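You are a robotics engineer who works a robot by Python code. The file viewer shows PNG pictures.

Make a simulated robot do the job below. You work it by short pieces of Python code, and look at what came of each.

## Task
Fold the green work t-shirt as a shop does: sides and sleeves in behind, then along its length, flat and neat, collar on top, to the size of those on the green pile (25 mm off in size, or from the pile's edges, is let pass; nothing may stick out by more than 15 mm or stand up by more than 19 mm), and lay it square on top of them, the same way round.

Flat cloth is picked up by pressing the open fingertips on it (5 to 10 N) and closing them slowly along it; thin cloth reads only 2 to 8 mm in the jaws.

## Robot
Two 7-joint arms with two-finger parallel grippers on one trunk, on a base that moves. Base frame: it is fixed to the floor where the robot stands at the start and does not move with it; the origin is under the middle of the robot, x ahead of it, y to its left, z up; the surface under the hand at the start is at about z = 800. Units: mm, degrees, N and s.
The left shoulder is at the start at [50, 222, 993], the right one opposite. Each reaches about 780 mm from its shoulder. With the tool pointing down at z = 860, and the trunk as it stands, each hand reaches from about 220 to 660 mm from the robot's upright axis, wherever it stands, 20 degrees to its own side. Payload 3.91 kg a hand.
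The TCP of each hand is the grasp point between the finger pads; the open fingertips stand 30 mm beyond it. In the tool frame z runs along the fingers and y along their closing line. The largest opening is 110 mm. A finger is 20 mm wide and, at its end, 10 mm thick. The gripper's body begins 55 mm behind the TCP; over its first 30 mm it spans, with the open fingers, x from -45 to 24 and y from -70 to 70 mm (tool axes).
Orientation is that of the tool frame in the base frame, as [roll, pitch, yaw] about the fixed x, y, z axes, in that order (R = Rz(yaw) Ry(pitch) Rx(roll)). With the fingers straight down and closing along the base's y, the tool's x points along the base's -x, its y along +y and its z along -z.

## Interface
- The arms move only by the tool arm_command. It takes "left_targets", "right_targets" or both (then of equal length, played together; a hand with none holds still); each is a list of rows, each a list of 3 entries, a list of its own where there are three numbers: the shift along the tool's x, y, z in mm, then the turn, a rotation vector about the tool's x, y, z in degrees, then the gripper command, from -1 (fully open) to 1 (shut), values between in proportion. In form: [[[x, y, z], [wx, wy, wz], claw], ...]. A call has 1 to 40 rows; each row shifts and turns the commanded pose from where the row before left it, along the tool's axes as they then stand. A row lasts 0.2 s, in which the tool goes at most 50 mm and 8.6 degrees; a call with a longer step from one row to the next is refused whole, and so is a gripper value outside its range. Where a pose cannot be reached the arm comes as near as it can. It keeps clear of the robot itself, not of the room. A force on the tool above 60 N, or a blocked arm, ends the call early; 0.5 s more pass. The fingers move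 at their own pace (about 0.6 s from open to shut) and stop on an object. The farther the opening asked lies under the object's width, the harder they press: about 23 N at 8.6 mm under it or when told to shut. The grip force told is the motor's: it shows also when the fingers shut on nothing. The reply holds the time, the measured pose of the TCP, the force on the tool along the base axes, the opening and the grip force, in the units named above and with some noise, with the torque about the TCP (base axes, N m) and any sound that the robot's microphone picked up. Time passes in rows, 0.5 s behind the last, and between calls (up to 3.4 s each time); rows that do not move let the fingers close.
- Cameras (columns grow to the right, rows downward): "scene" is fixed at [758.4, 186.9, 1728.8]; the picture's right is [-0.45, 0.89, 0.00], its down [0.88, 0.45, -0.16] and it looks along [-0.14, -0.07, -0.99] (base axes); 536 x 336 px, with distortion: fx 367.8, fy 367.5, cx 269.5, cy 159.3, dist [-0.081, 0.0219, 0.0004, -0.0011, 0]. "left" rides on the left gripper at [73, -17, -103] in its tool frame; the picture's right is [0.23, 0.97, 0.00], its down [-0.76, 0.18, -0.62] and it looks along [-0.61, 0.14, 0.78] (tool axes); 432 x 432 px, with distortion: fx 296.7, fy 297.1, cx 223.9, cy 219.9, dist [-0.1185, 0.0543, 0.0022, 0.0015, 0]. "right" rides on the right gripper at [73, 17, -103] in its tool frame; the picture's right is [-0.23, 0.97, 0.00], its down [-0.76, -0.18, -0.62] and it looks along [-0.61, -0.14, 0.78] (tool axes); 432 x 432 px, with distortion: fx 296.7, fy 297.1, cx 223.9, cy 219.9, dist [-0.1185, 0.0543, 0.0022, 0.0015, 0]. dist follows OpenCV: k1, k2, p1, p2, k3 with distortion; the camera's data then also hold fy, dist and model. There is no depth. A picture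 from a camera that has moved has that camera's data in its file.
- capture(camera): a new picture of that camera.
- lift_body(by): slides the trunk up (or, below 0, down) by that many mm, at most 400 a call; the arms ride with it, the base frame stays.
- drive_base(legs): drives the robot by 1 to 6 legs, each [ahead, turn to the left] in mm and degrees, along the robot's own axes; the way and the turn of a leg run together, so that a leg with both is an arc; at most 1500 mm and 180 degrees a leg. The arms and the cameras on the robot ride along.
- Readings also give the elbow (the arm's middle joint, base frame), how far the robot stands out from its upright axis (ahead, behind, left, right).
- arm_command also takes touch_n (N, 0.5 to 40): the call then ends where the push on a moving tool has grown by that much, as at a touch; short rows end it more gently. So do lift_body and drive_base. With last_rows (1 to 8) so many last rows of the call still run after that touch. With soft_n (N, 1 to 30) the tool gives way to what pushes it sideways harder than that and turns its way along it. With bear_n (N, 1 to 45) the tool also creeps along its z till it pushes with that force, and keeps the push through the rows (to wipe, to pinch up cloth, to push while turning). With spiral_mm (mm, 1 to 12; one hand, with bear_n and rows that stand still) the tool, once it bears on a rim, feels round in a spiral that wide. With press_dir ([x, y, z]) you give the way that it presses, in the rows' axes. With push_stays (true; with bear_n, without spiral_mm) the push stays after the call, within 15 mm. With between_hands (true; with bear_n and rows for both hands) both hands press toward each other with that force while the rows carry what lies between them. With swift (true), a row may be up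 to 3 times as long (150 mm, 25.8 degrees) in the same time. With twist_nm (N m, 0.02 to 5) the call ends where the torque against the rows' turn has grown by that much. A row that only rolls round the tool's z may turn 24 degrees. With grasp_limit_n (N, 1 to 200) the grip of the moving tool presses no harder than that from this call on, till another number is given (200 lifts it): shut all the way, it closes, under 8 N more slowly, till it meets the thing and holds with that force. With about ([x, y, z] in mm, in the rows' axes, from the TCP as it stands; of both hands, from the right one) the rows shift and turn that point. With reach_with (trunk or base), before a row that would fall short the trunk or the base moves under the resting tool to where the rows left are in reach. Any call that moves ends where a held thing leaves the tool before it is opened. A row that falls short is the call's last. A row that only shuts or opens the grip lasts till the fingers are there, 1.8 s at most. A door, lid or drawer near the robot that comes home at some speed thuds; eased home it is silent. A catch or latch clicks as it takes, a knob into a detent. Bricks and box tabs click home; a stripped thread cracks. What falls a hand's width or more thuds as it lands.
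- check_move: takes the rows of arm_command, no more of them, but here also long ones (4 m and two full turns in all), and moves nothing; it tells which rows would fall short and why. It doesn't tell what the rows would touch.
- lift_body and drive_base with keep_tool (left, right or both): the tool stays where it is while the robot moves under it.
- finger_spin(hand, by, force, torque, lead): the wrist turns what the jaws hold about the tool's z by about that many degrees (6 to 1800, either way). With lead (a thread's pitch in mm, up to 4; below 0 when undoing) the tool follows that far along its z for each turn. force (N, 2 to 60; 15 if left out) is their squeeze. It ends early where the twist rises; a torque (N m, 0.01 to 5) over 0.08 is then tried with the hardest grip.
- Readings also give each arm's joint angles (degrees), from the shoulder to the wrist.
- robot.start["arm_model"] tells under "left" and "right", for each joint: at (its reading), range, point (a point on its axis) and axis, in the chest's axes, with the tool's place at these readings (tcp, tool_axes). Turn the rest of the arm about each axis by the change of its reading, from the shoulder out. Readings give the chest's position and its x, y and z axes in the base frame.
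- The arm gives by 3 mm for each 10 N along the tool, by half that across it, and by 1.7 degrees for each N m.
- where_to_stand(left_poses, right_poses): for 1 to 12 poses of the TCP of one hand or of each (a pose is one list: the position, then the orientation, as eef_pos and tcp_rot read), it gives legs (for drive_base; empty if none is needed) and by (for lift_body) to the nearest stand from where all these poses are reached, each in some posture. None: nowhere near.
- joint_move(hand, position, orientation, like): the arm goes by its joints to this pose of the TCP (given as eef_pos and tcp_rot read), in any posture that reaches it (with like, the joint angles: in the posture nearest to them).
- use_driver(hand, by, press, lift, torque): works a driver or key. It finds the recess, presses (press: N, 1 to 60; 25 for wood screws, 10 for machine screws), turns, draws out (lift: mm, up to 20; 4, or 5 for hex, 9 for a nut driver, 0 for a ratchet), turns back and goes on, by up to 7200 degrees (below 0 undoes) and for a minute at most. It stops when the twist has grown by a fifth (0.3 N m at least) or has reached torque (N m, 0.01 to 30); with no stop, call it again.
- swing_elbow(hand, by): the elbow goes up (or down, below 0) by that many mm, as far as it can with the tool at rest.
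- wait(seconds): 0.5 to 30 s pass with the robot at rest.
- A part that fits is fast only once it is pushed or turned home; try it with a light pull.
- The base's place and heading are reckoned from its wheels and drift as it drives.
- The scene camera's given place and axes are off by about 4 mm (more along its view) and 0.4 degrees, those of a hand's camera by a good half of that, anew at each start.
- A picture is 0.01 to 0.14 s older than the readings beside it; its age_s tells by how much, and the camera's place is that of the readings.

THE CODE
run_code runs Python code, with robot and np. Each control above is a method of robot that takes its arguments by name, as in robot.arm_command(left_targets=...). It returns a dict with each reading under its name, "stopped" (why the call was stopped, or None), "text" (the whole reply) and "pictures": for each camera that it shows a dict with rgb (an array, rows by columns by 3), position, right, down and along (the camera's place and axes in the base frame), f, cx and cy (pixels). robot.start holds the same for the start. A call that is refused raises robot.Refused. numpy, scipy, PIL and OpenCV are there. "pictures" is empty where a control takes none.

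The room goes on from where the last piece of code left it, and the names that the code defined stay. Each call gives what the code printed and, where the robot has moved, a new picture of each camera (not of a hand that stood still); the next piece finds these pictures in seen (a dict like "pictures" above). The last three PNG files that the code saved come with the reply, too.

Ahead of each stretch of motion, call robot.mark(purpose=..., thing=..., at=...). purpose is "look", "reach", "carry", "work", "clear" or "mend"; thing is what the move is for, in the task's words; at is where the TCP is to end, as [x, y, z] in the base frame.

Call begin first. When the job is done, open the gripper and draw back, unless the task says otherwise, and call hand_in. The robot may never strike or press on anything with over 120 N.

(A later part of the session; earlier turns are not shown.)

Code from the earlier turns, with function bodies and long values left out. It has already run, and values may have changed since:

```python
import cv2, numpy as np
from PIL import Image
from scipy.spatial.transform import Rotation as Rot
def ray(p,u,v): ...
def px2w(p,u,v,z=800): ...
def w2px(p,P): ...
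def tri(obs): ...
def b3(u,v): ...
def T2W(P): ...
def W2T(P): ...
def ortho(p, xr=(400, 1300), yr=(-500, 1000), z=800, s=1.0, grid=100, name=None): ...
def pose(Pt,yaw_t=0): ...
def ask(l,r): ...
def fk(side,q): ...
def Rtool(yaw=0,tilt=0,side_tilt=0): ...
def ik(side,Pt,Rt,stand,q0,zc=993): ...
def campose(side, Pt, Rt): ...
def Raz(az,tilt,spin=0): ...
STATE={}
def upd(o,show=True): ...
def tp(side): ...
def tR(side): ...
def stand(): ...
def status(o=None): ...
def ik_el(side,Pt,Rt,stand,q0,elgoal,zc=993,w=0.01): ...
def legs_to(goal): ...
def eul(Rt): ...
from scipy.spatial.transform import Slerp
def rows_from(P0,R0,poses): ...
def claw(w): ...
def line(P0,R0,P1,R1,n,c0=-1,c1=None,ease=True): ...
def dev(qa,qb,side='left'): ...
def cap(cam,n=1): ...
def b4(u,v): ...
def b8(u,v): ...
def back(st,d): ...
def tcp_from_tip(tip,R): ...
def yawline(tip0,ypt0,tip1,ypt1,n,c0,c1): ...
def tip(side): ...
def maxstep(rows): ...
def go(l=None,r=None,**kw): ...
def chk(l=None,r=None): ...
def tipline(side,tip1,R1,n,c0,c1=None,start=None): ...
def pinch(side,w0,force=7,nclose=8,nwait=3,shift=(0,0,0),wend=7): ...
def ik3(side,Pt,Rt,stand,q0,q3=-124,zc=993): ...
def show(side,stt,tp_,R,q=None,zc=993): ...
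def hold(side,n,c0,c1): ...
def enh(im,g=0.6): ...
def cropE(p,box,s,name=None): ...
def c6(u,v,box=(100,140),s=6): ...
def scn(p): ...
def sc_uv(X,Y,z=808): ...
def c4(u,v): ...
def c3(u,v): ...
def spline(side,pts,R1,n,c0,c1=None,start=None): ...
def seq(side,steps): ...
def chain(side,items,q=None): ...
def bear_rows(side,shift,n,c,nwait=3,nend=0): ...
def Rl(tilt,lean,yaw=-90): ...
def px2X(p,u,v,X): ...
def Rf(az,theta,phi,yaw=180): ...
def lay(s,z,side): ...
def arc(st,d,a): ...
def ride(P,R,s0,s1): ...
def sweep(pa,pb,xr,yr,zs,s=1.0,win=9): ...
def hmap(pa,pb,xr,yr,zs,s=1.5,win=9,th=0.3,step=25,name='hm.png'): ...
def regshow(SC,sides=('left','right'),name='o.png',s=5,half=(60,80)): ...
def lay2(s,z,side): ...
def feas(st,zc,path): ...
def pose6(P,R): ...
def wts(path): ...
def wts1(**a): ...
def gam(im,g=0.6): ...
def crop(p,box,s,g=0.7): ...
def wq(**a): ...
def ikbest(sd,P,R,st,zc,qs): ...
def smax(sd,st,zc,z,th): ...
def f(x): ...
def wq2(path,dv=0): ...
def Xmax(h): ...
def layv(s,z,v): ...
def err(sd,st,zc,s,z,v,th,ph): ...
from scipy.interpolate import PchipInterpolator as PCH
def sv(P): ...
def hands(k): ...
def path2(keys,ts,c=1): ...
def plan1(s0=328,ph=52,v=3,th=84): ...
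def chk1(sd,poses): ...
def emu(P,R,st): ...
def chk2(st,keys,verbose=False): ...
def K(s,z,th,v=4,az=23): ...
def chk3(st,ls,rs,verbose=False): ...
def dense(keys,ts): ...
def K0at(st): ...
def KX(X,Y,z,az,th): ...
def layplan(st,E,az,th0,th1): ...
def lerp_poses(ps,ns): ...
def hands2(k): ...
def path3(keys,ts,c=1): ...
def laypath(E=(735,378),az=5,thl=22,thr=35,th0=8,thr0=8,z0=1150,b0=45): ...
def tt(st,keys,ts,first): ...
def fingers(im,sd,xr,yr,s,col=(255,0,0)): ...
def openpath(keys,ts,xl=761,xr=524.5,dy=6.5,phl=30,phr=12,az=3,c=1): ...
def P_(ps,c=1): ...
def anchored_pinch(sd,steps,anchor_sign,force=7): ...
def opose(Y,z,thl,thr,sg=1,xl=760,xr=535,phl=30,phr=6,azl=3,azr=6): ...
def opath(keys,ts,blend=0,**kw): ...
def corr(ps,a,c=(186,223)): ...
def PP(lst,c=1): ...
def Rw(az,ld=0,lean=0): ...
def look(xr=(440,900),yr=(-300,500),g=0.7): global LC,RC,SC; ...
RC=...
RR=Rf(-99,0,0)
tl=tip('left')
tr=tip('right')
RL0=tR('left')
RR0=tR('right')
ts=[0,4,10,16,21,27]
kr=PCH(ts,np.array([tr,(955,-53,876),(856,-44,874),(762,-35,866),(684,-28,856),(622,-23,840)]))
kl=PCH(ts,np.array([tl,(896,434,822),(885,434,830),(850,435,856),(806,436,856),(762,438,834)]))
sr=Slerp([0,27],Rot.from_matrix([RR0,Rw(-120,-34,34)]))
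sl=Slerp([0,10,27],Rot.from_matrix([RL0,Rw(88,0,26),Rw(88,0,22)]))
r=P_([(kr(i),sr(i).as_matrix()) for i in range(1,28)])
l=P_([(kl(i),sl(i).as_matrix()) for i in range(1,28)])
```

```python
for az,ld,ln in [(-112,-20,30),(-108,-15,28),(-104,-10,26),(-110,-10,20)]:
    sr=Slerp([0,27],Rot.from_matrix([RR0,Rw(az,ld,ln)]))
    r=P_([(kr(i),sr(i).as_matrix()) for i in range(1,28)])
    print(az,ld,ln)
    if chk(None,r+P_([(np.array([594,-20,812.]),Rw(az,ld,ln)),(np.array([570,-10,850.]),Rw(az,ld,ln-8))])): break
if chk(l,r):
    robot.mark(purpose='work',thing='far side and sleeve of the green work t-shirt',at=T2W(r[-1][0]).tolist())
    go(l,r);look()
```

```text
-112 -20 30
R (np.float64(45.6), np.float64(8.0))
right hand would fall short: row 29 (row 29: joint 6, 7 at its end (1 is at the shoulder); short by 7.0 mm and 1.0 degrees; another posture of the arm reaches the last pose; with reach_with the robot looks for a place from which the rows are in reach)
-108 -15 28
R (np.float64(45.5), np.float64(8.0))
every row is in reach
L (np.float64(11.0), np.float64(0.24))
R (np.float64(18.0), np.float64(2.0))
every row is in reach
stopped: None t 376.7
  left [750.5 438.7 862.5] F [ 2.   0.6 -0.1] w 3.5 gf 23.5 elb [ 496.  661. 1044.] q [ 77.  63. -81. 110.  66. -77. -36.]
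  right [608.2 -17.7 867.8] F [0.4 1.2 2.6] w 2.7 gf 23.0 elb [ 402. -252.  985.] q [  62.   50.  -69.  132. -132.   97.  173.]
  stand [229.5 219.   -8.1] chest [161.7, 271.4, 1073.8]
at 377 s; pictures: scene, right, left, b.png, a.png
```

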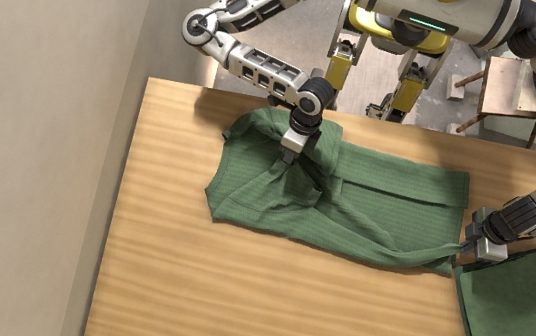

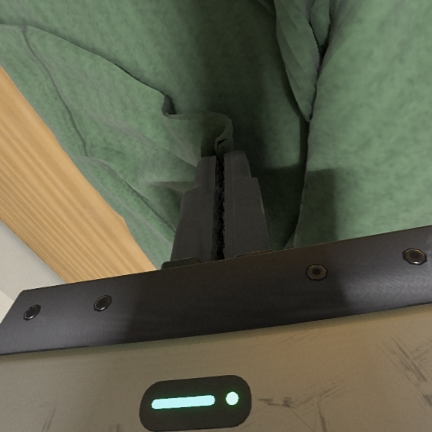

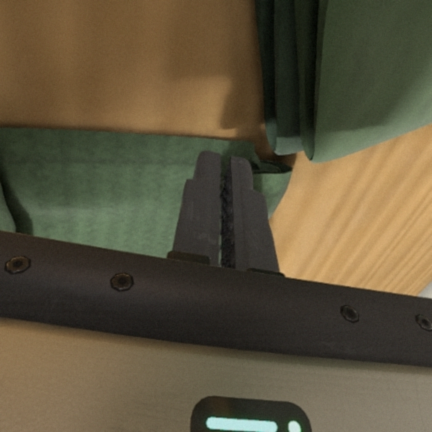

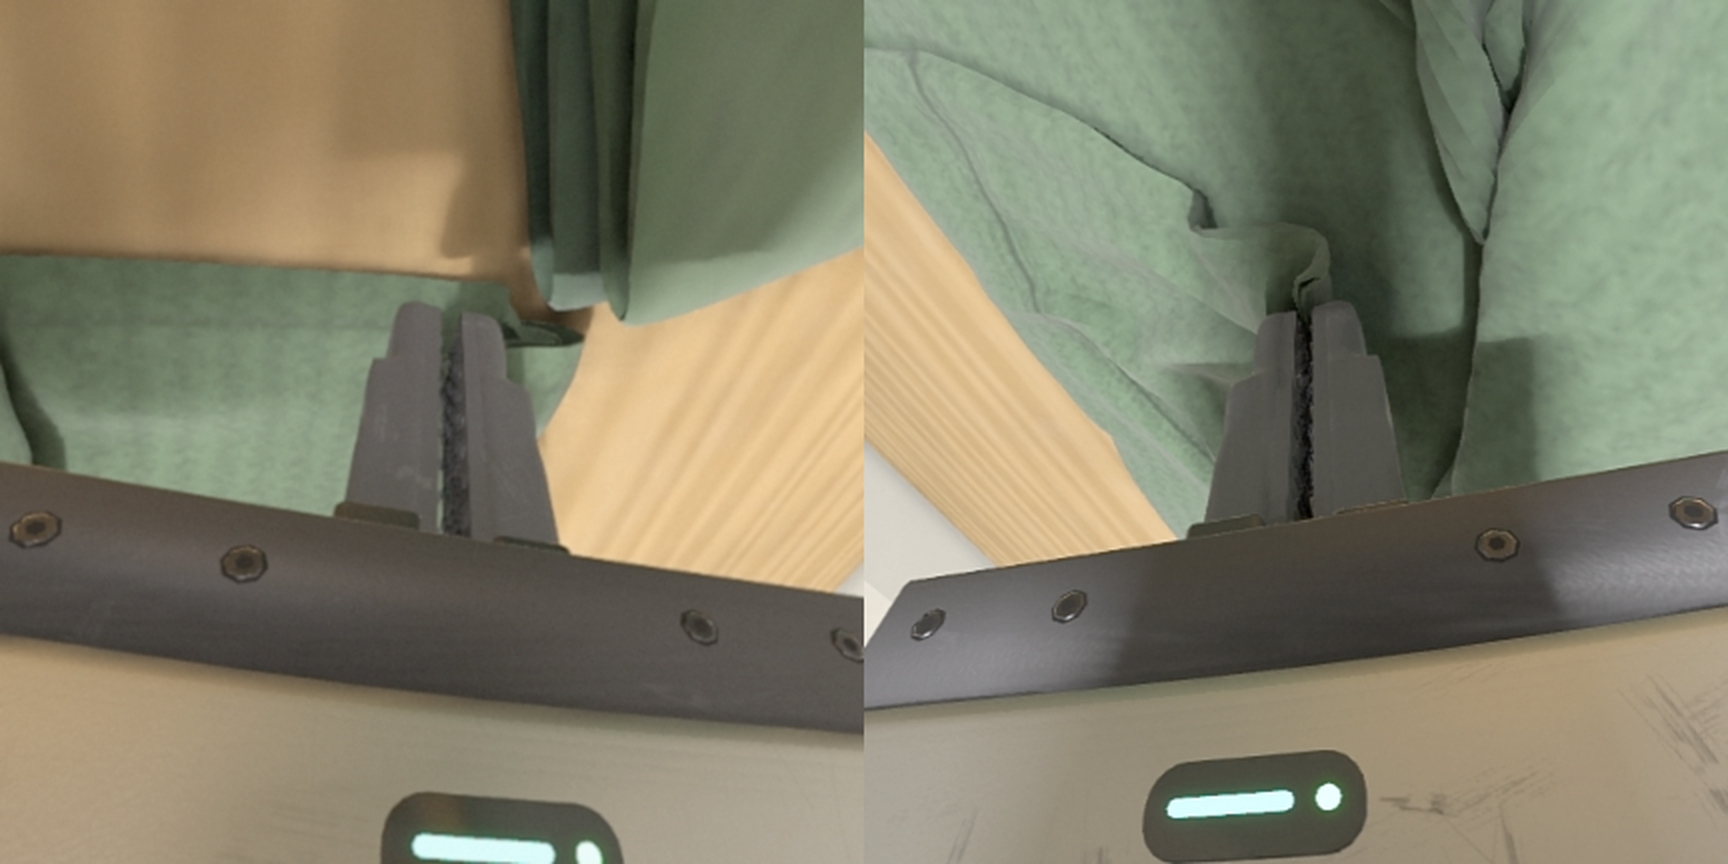

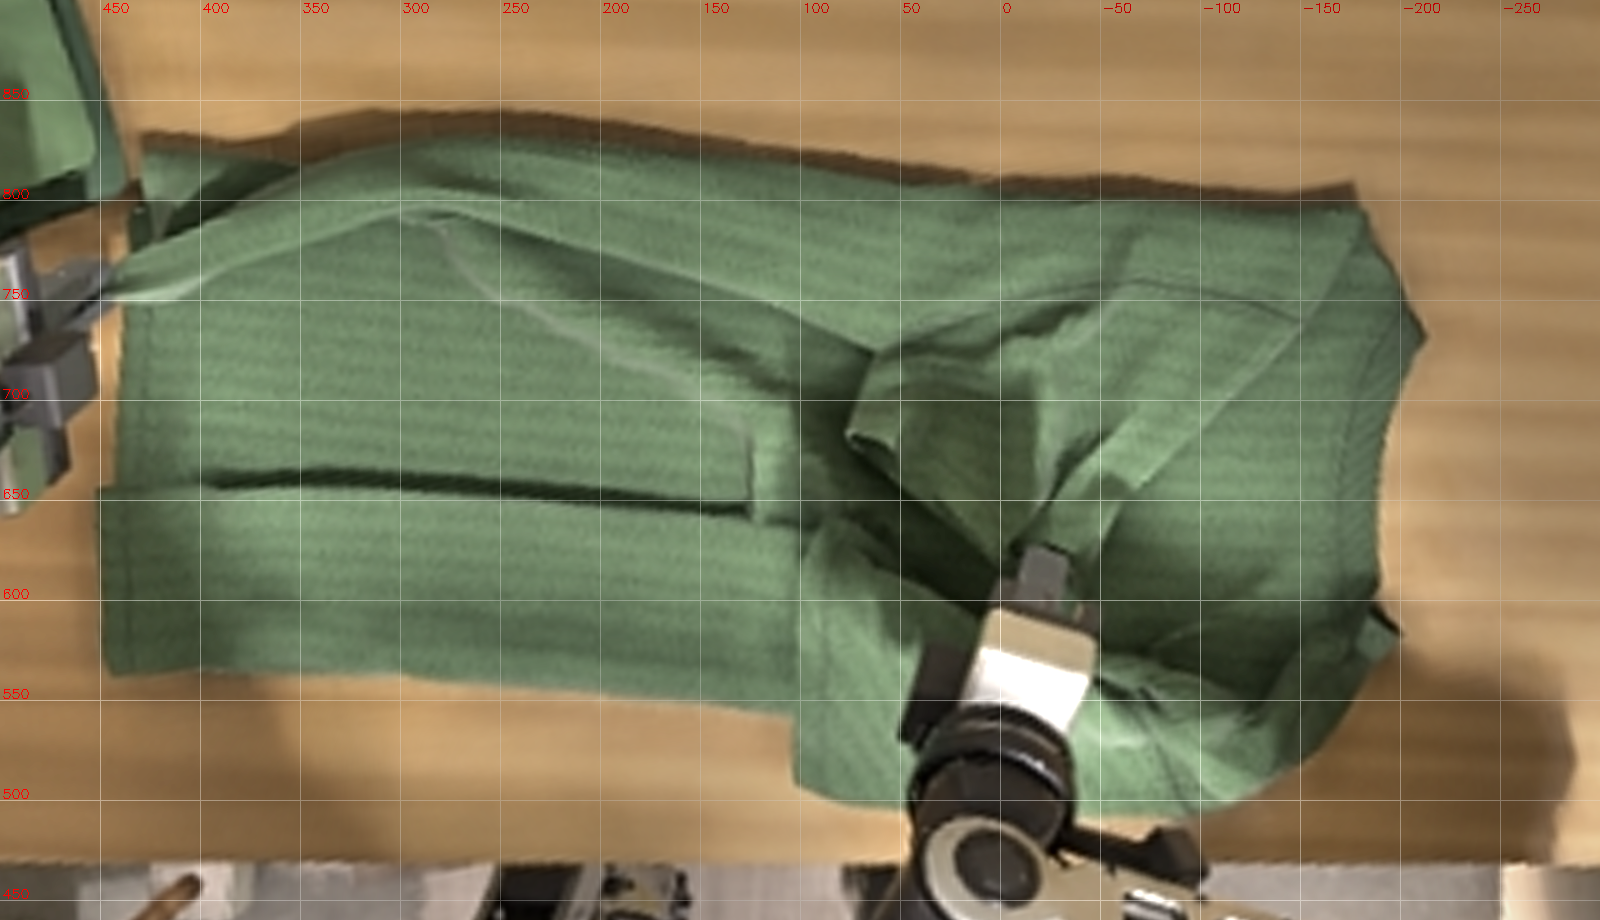

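```python
RR=tR('right');RL=tR('left');RR2=Rw(-104,-15,22)
r=seq('right',[((606,-21,824),RR,3,0),((593,-20,811),RR2,4,0),((592,-20,812),RR2,3,16),((584,-18,826),Rw(-102,-15,18),3,18),((574,-12,868),Rw(-92,-15,8),4,30)])
l=seq('left',[((735,439,822),RL,3,0),((712,440,810),RL,4,0),((709,440,810),RL,3,22),((700,441,826),Rw(88,0,16),3,26),((690,438,875),Rw(88,0,4),4,26)])
if chk(l,r):
    robot.mark(purpose='work',thing='far side and sleeve of the green work t-shirt',at=T2W(r[6][0]).tolist())
    go(l,r);look()
```

```text
L (np.float64(12.7), np.float64(3.0))
R (np.float64(11.0), np.float64(3.53))
every row is in reach
stopped: None t 385.8
  left [687.3 437.9 904.7] F [ 1.7  2.  -1.3] w 24.6 gf 0.1 elb [ 496.  663. 1058.] q [ 82.  64. -77. 112.  86. -95. -37.]
  right [569.6 -11.5 897.9] F [ 0.4  1.2 -0.9] w 30.4 gf 0.0 elb [ 415. -249. 1000.] q [  67.   48.  -62.  127. -103.  106.  156.]
  stand [229.5 219.   -8.1] chest [161.6, 271.3, 1072.7]
at 386 s; pictures: scene, right, left, b.png, a.png
```

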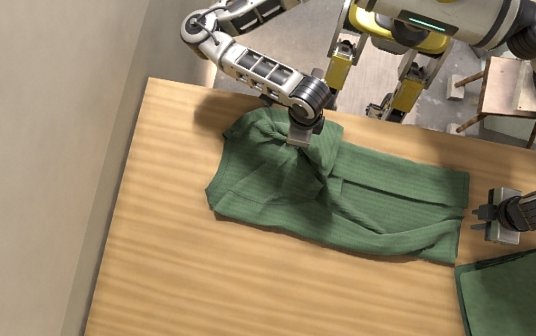

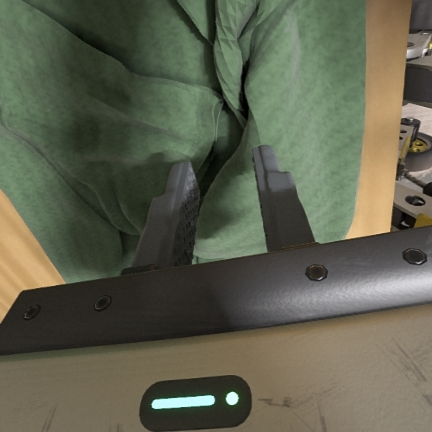

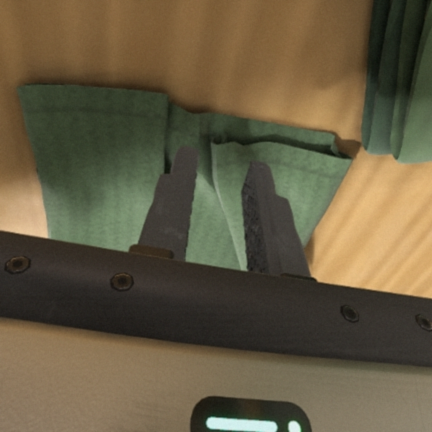

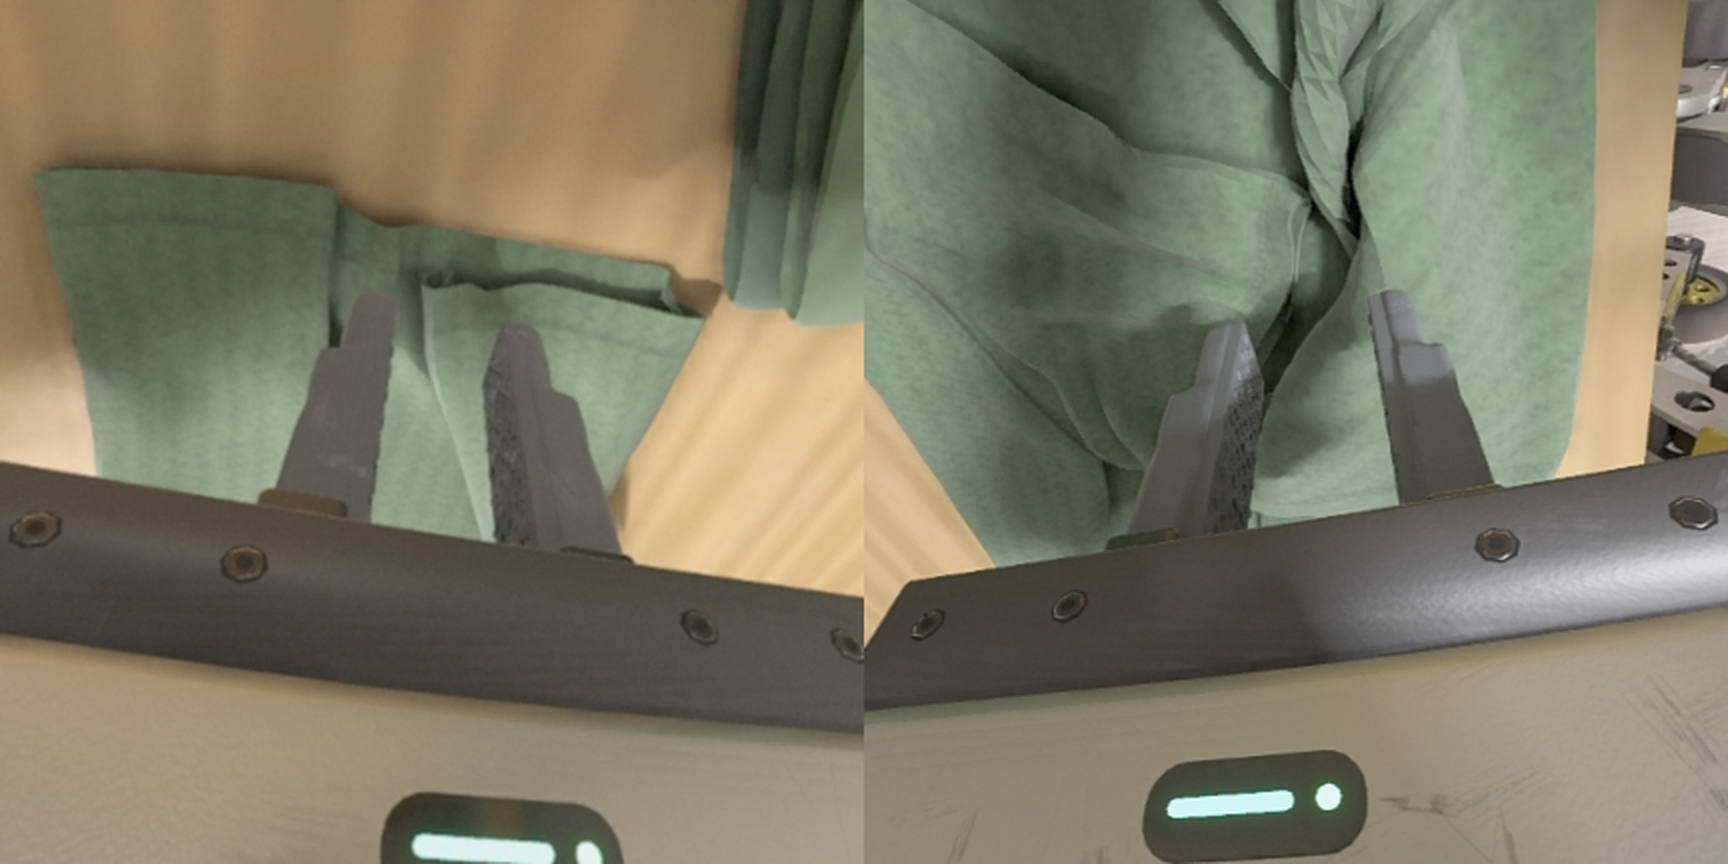

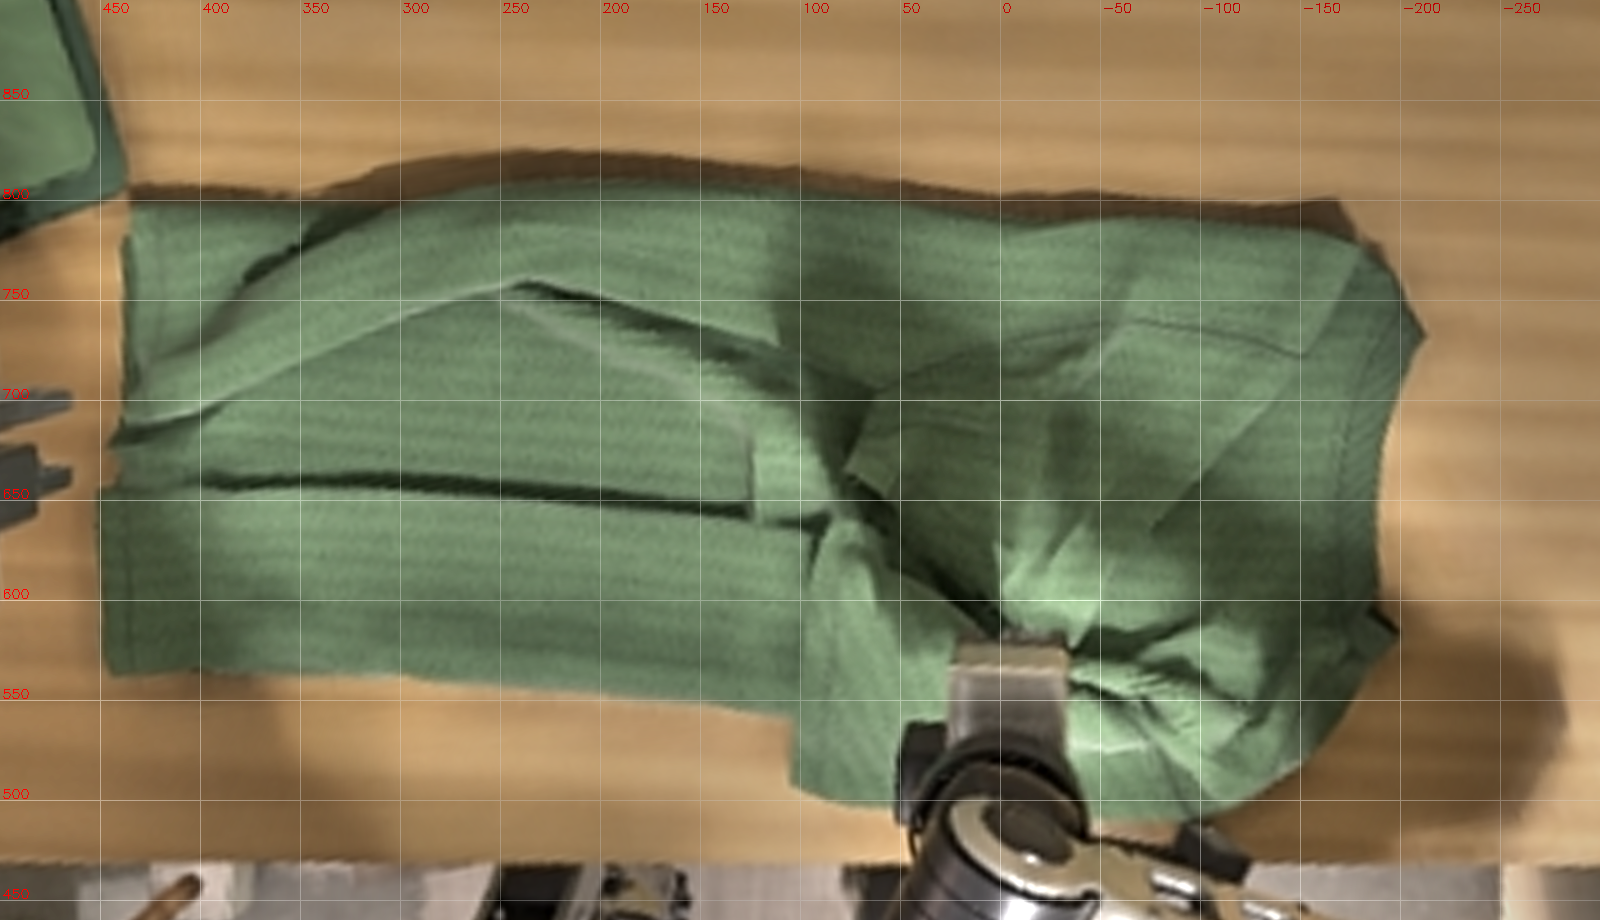

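```python
RL=Rf(88,0,0);RR=Rf(-94,0,0)
l=spline('left',[(684,422,845),(681,414,811)],RL,11,claw(26),claw(96))
r=spline('right',[(622,-90,862),(654,-150,838),(658,-158,808)],RR,11,claw(30),claw(76))
if chk(l,r+P_([(np.array([684,-218,803.]),Rf(-90,0,0))])[:0]) and chk(None,r+P_([(np.array([684,-218,803.]),Rf(-90,0,0))])):
    robot.mark(purpose='work',thing='slack in the green work t-shirt',at=T2W(np.array([684,-218,833.])).tolist())
    go(l,r)
    n=10;s=tR('right').T@np.array([24,-58,0.])/n
    rr=[[[0,0,0],[0,0,0],claw(76)]]*4+[[s.round(3).tolist(),[0,0,-0.35],claw(76)]]*n+[[[0,0,0],[0,0,0],claw(76)]]
    ll=[[[0,0,0],[0,0,0],claw(96)]]*len(rr)
    upd(robot.arm_command(left_targets=ll,right_targets=rr,bear_n=9,push_stays=True))
    print(tip('left').round(1),tip('right').round(1));look()
```

```text
L (np.float64(7.4), np.float64(0.47))
R (np.float64(24.0), np.float64(0.88))
every row is in reach
R (np.float64(65.6), np.float64(4.0))
every row is in reach
stopped: None t 388.5
  left [681.7 413.8 840.7] F [ 1.9  1.2 -0.5] w 95.5 gf 0.1 elb [ 512.  647. 1039.] q [ 77.  59. -83. 109.  83. -89. -34.]
  right [ 658.4 -157.5  836.9] F [ 0.4  0.1 -0.4] w 76.4 gf 0.1 elb [ 391. -264. 1001.] q [  65.   54.  -64.   91. -104.   96.  120.]
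  stand [229.5 219.   -8.1] chest [161.6, 271.4, 1073.2]
stopped: None t 391.7
  left [681.6 413.5 834.7] F [1.8 0.6 8.2] w 95.5 gf 0.0 elb [ 512.  647. 1036.] q [ 77.  59. -83. 109.  82. -88. -34.]
  right [ 683.6 -212.1  832.4] F [-0.9  5.7  9.2] w 75.7 gf 0.3 elb [ 399. -260. 1005.] q [  67.   52.  -64.   77. -105.   94.  104.]
  stand [229.5 219.   -8.1] chest [160.5, 271.6, 1073.2]
[681.7 413.4 804.7] [ 683.6 -211.8  802.4]
at 392 s; pictures: scene, right, left, b.png, a.png
```

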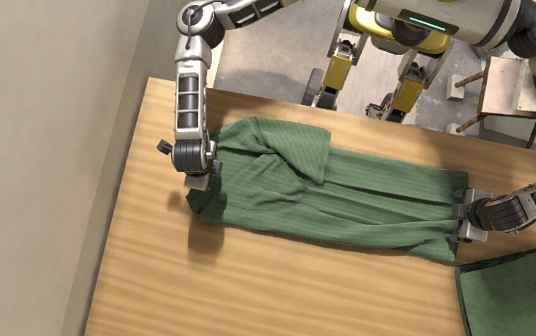

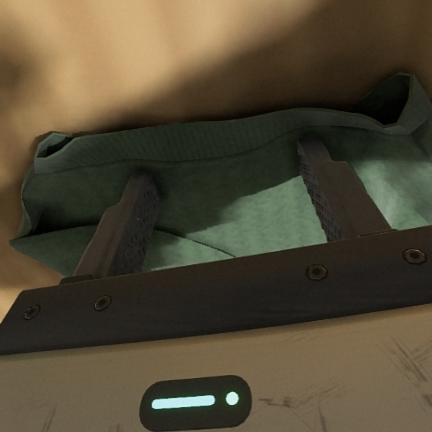

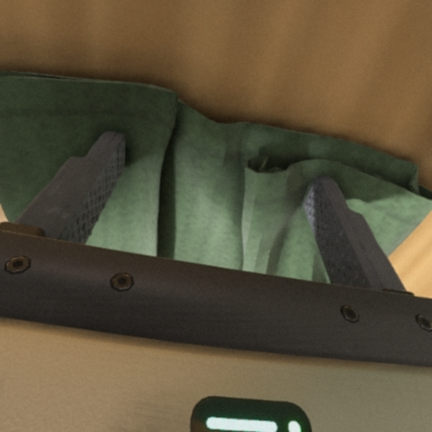

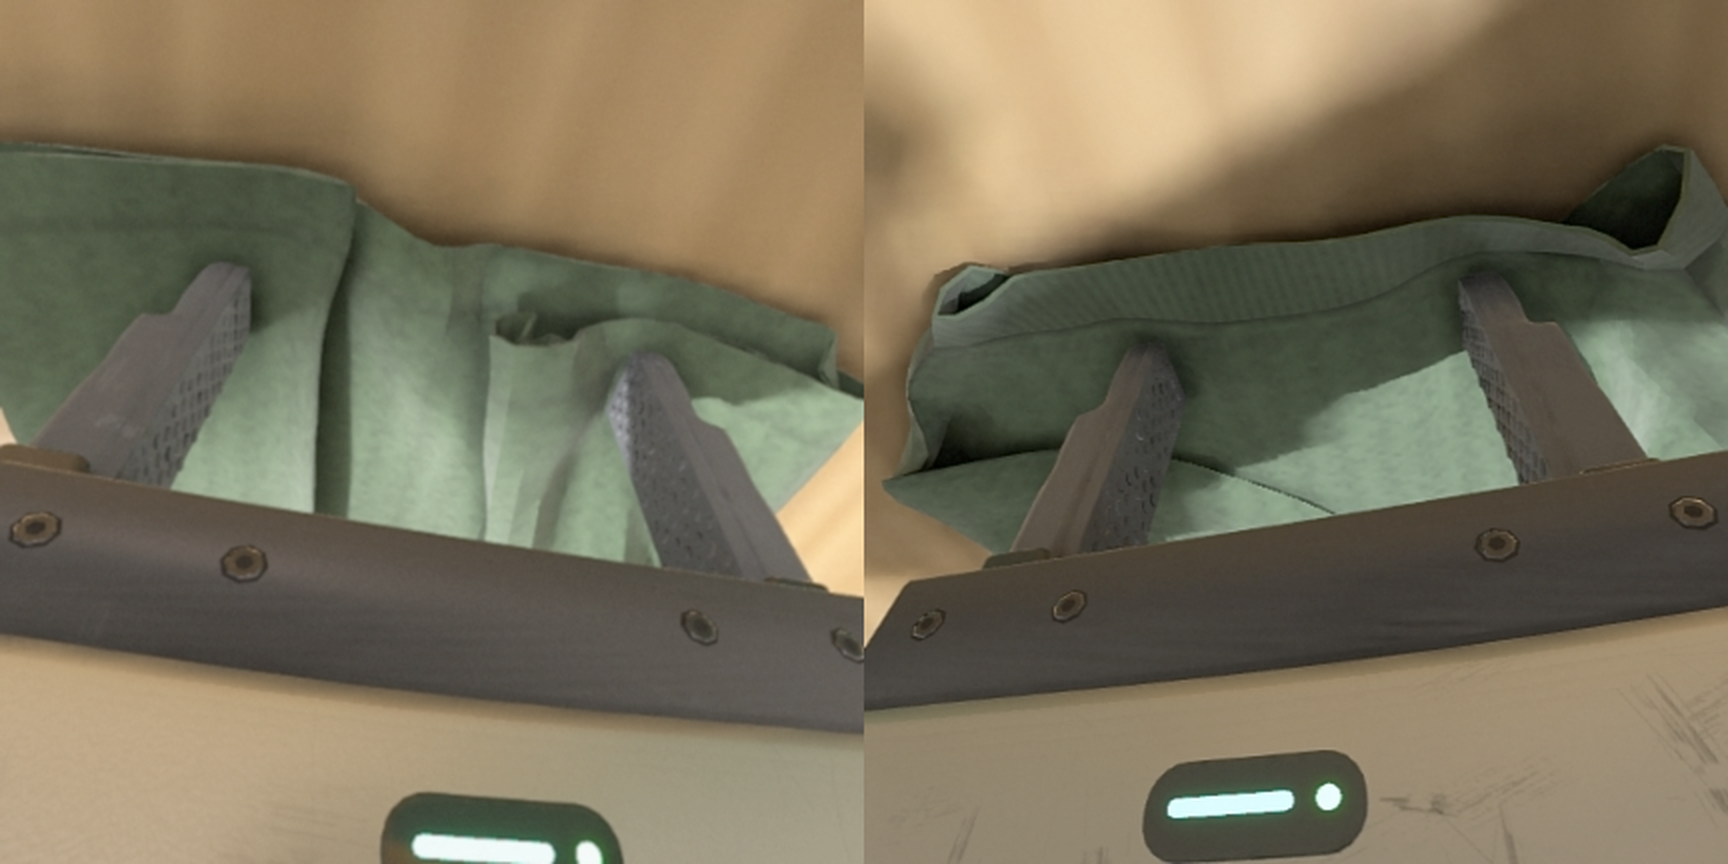

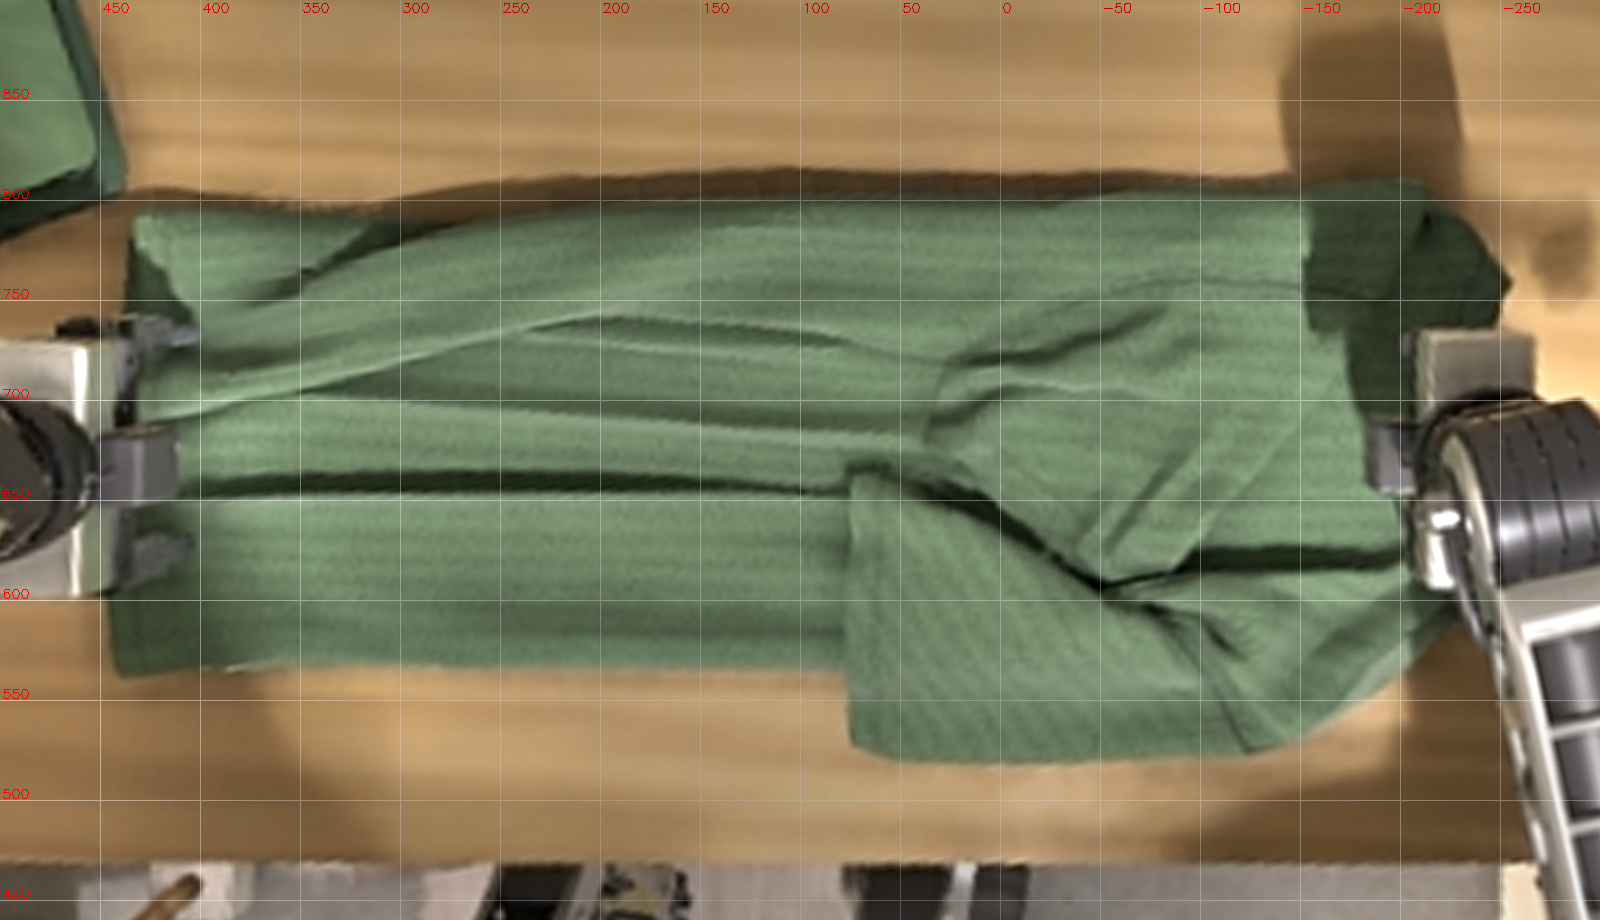

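```python
t=tip('right');R0=tR('right')
r=P_([(t+[0,4,4],R0),(t+[0,6,16],R0)],claw(76))
r+=spline('right',[(660,-170,860),(590,-40,885),(549,50,858)],Rf(0,0,0),15,claw(76),claw(36),start=(t+[0,6,16],R0))
if chk(None,r):
    robot.mark(purpose='reach',thing='near sleeve of the green work t-shirt',at=T2W(r[-1][0]).tolist())
    go(None,r);look()
    Image.fromarray(enh(ortho(RC,(480,640),(-30,130),z=805,s=6,grid=20),.8)).save('c.png')
```

```text
R (np.float64(26.1), np.float64(7.26))
every row is in reach
stopped: None t 396.2
  left [681.8 413.2 834.6] F [0.7 1.5 9.2] w 95.5 gf 0.1 elb [ 512.  647. 1037.] q [ 76.  59. -83. 109.  82. -88. -34.]
  right [548.   47.1 881.5] F [1.9 0.3 1. ] w 35.5 gf 0.1 elb [ 456. -219. 1021.] q [ 76.  40. -76. 125. -96. 101.  75.]
  stand [229.5 219.   -8.1] chest [161.3, 271.0, 1074.0]
at 396 s; pictures: scene, right, b.png, a.png, c.png
```

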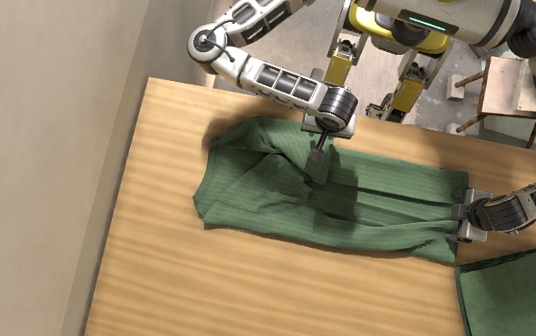

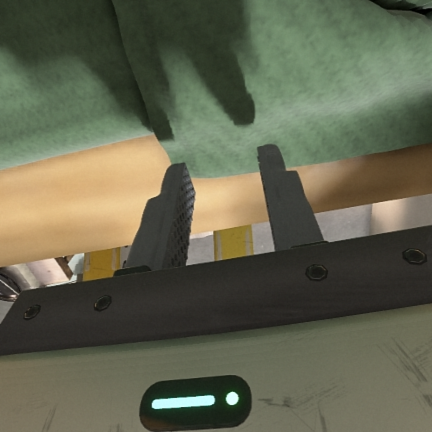

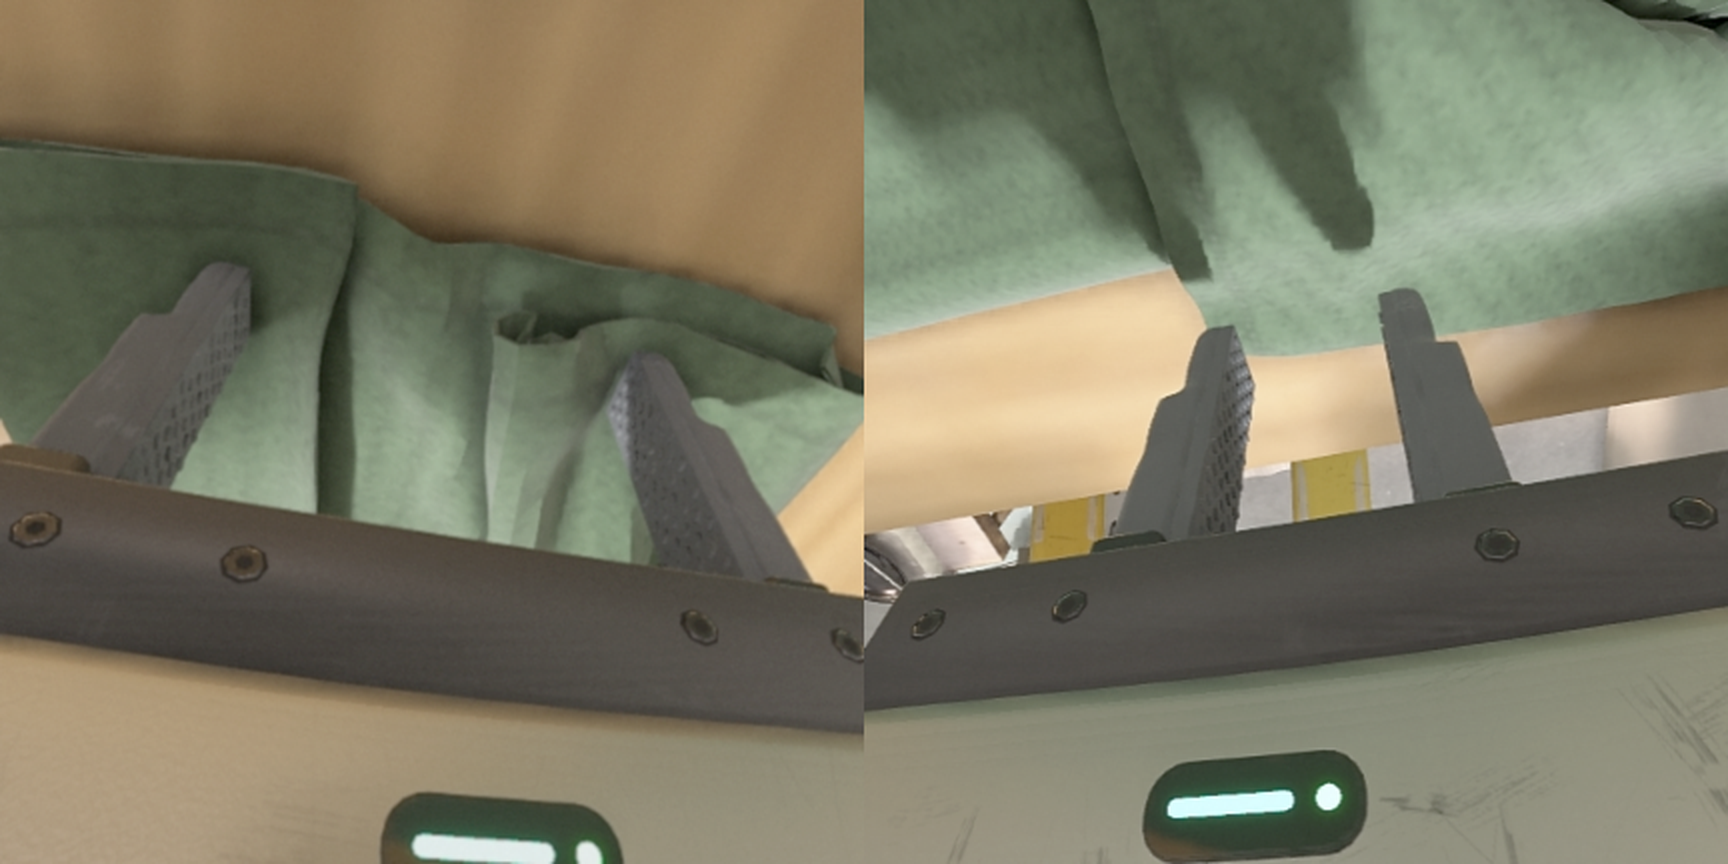

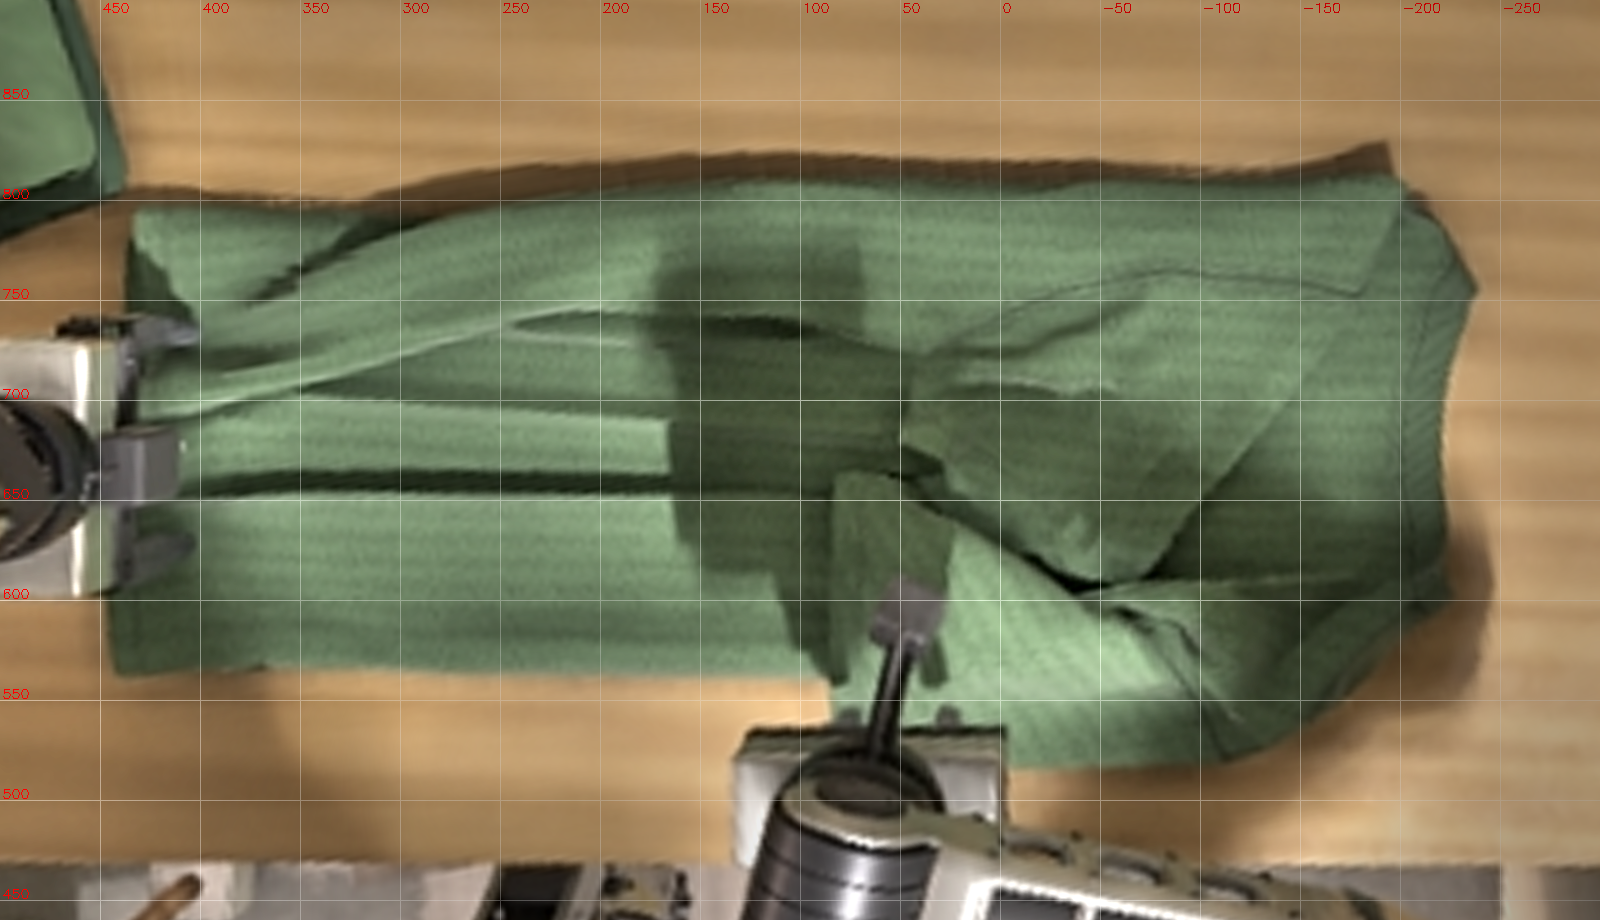

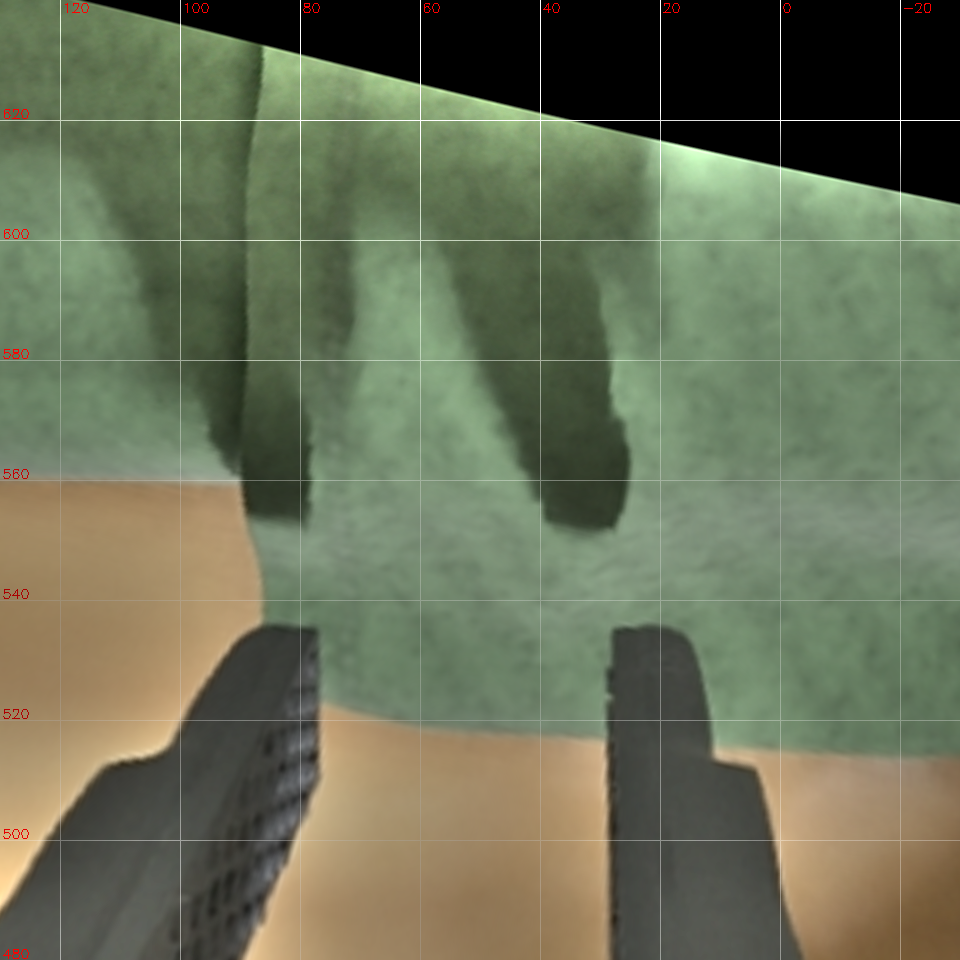

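```python
RR=Rf(0,0,0)
r=seq('right',[((541,62,822),RR,3,34),((541,62,804.5),RR,4,34)])
robot.mark(purpose='reach',thing='near sleeve of the green work t-shirt',at=T2W(r[-1][0]).tolist())
go(None,r);print(tip('right').round(1))
pinch('right',34,force=7,nclose=8,nwait=3)
t=tip('right');R0=tR('right')
print(STATE['right_width'])
RC=cap('right',3)
Image.fromarray(gam(RC['rgb'],.6)).crop((60,60,380,300)).resize((1280,960),Image.LANCZOS).save('b.png')
for P1,R1 in [((400,-55,930),Rw(55,200,30)),((380,-55,900),Rw(55,200,40)),((420,-55,950),Rw(55,200,25))]:
    print(P1);chk(None,spline('right',[(500,30,870),P1],R1,6,1))
```

```text
stopped: None t 398.4
  left [681.8 413.2 834.6] F [1.1 1.5 9. ] w 95.5 gf 0.1 elb [ 512.  647. 1037.] q [ 76.  59. -83. 109.  82. -88. -34.]
  right [540.6  61.9 835.1] F [-0.8  0.5  2.1] w 34.3 gf 0.0 elb [ 455. -212.  996.] q [  71.   38.  -80.  125. -104.   97.   77.]
  stand [229.5 219.   -8.1] chest [161.2, 271.0, 1074.0]
[540.7  62.  805.1]
stopped: None t 406.5
  left [681.8 413.3 834.6] F [1.3 1.3 8.8] w 95.5 gf 0.1 elb [ 512.  647. 1037.] q [ 76.  59. -83. 109.  82. -88. -34.]
  right [541.   61.6 832.6] F [0.3 0.2 7.1] w 5.1 gf 2.8 elb [ 454. -212.  994.] q [  70.   38.  -80.  125. -104.   96.   76.]
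  stand [229.5 219.   -8.1] chest [161.0, 271.0, 1074.0]
[541.1  61.7 802.6]
5.1
(400, -55, 930)
R (np.float64(41.6), np.float64(12.23))
every row is in reach
(380, -55, 900)
R (np.float64(41.3), np.float64(13.22))
every row is in reach
(420, -55, 950)
R (np.float64(41.9), np.float64(11.82))
every row is in reach
at 407 s; pictures: scene, right, b.png
```

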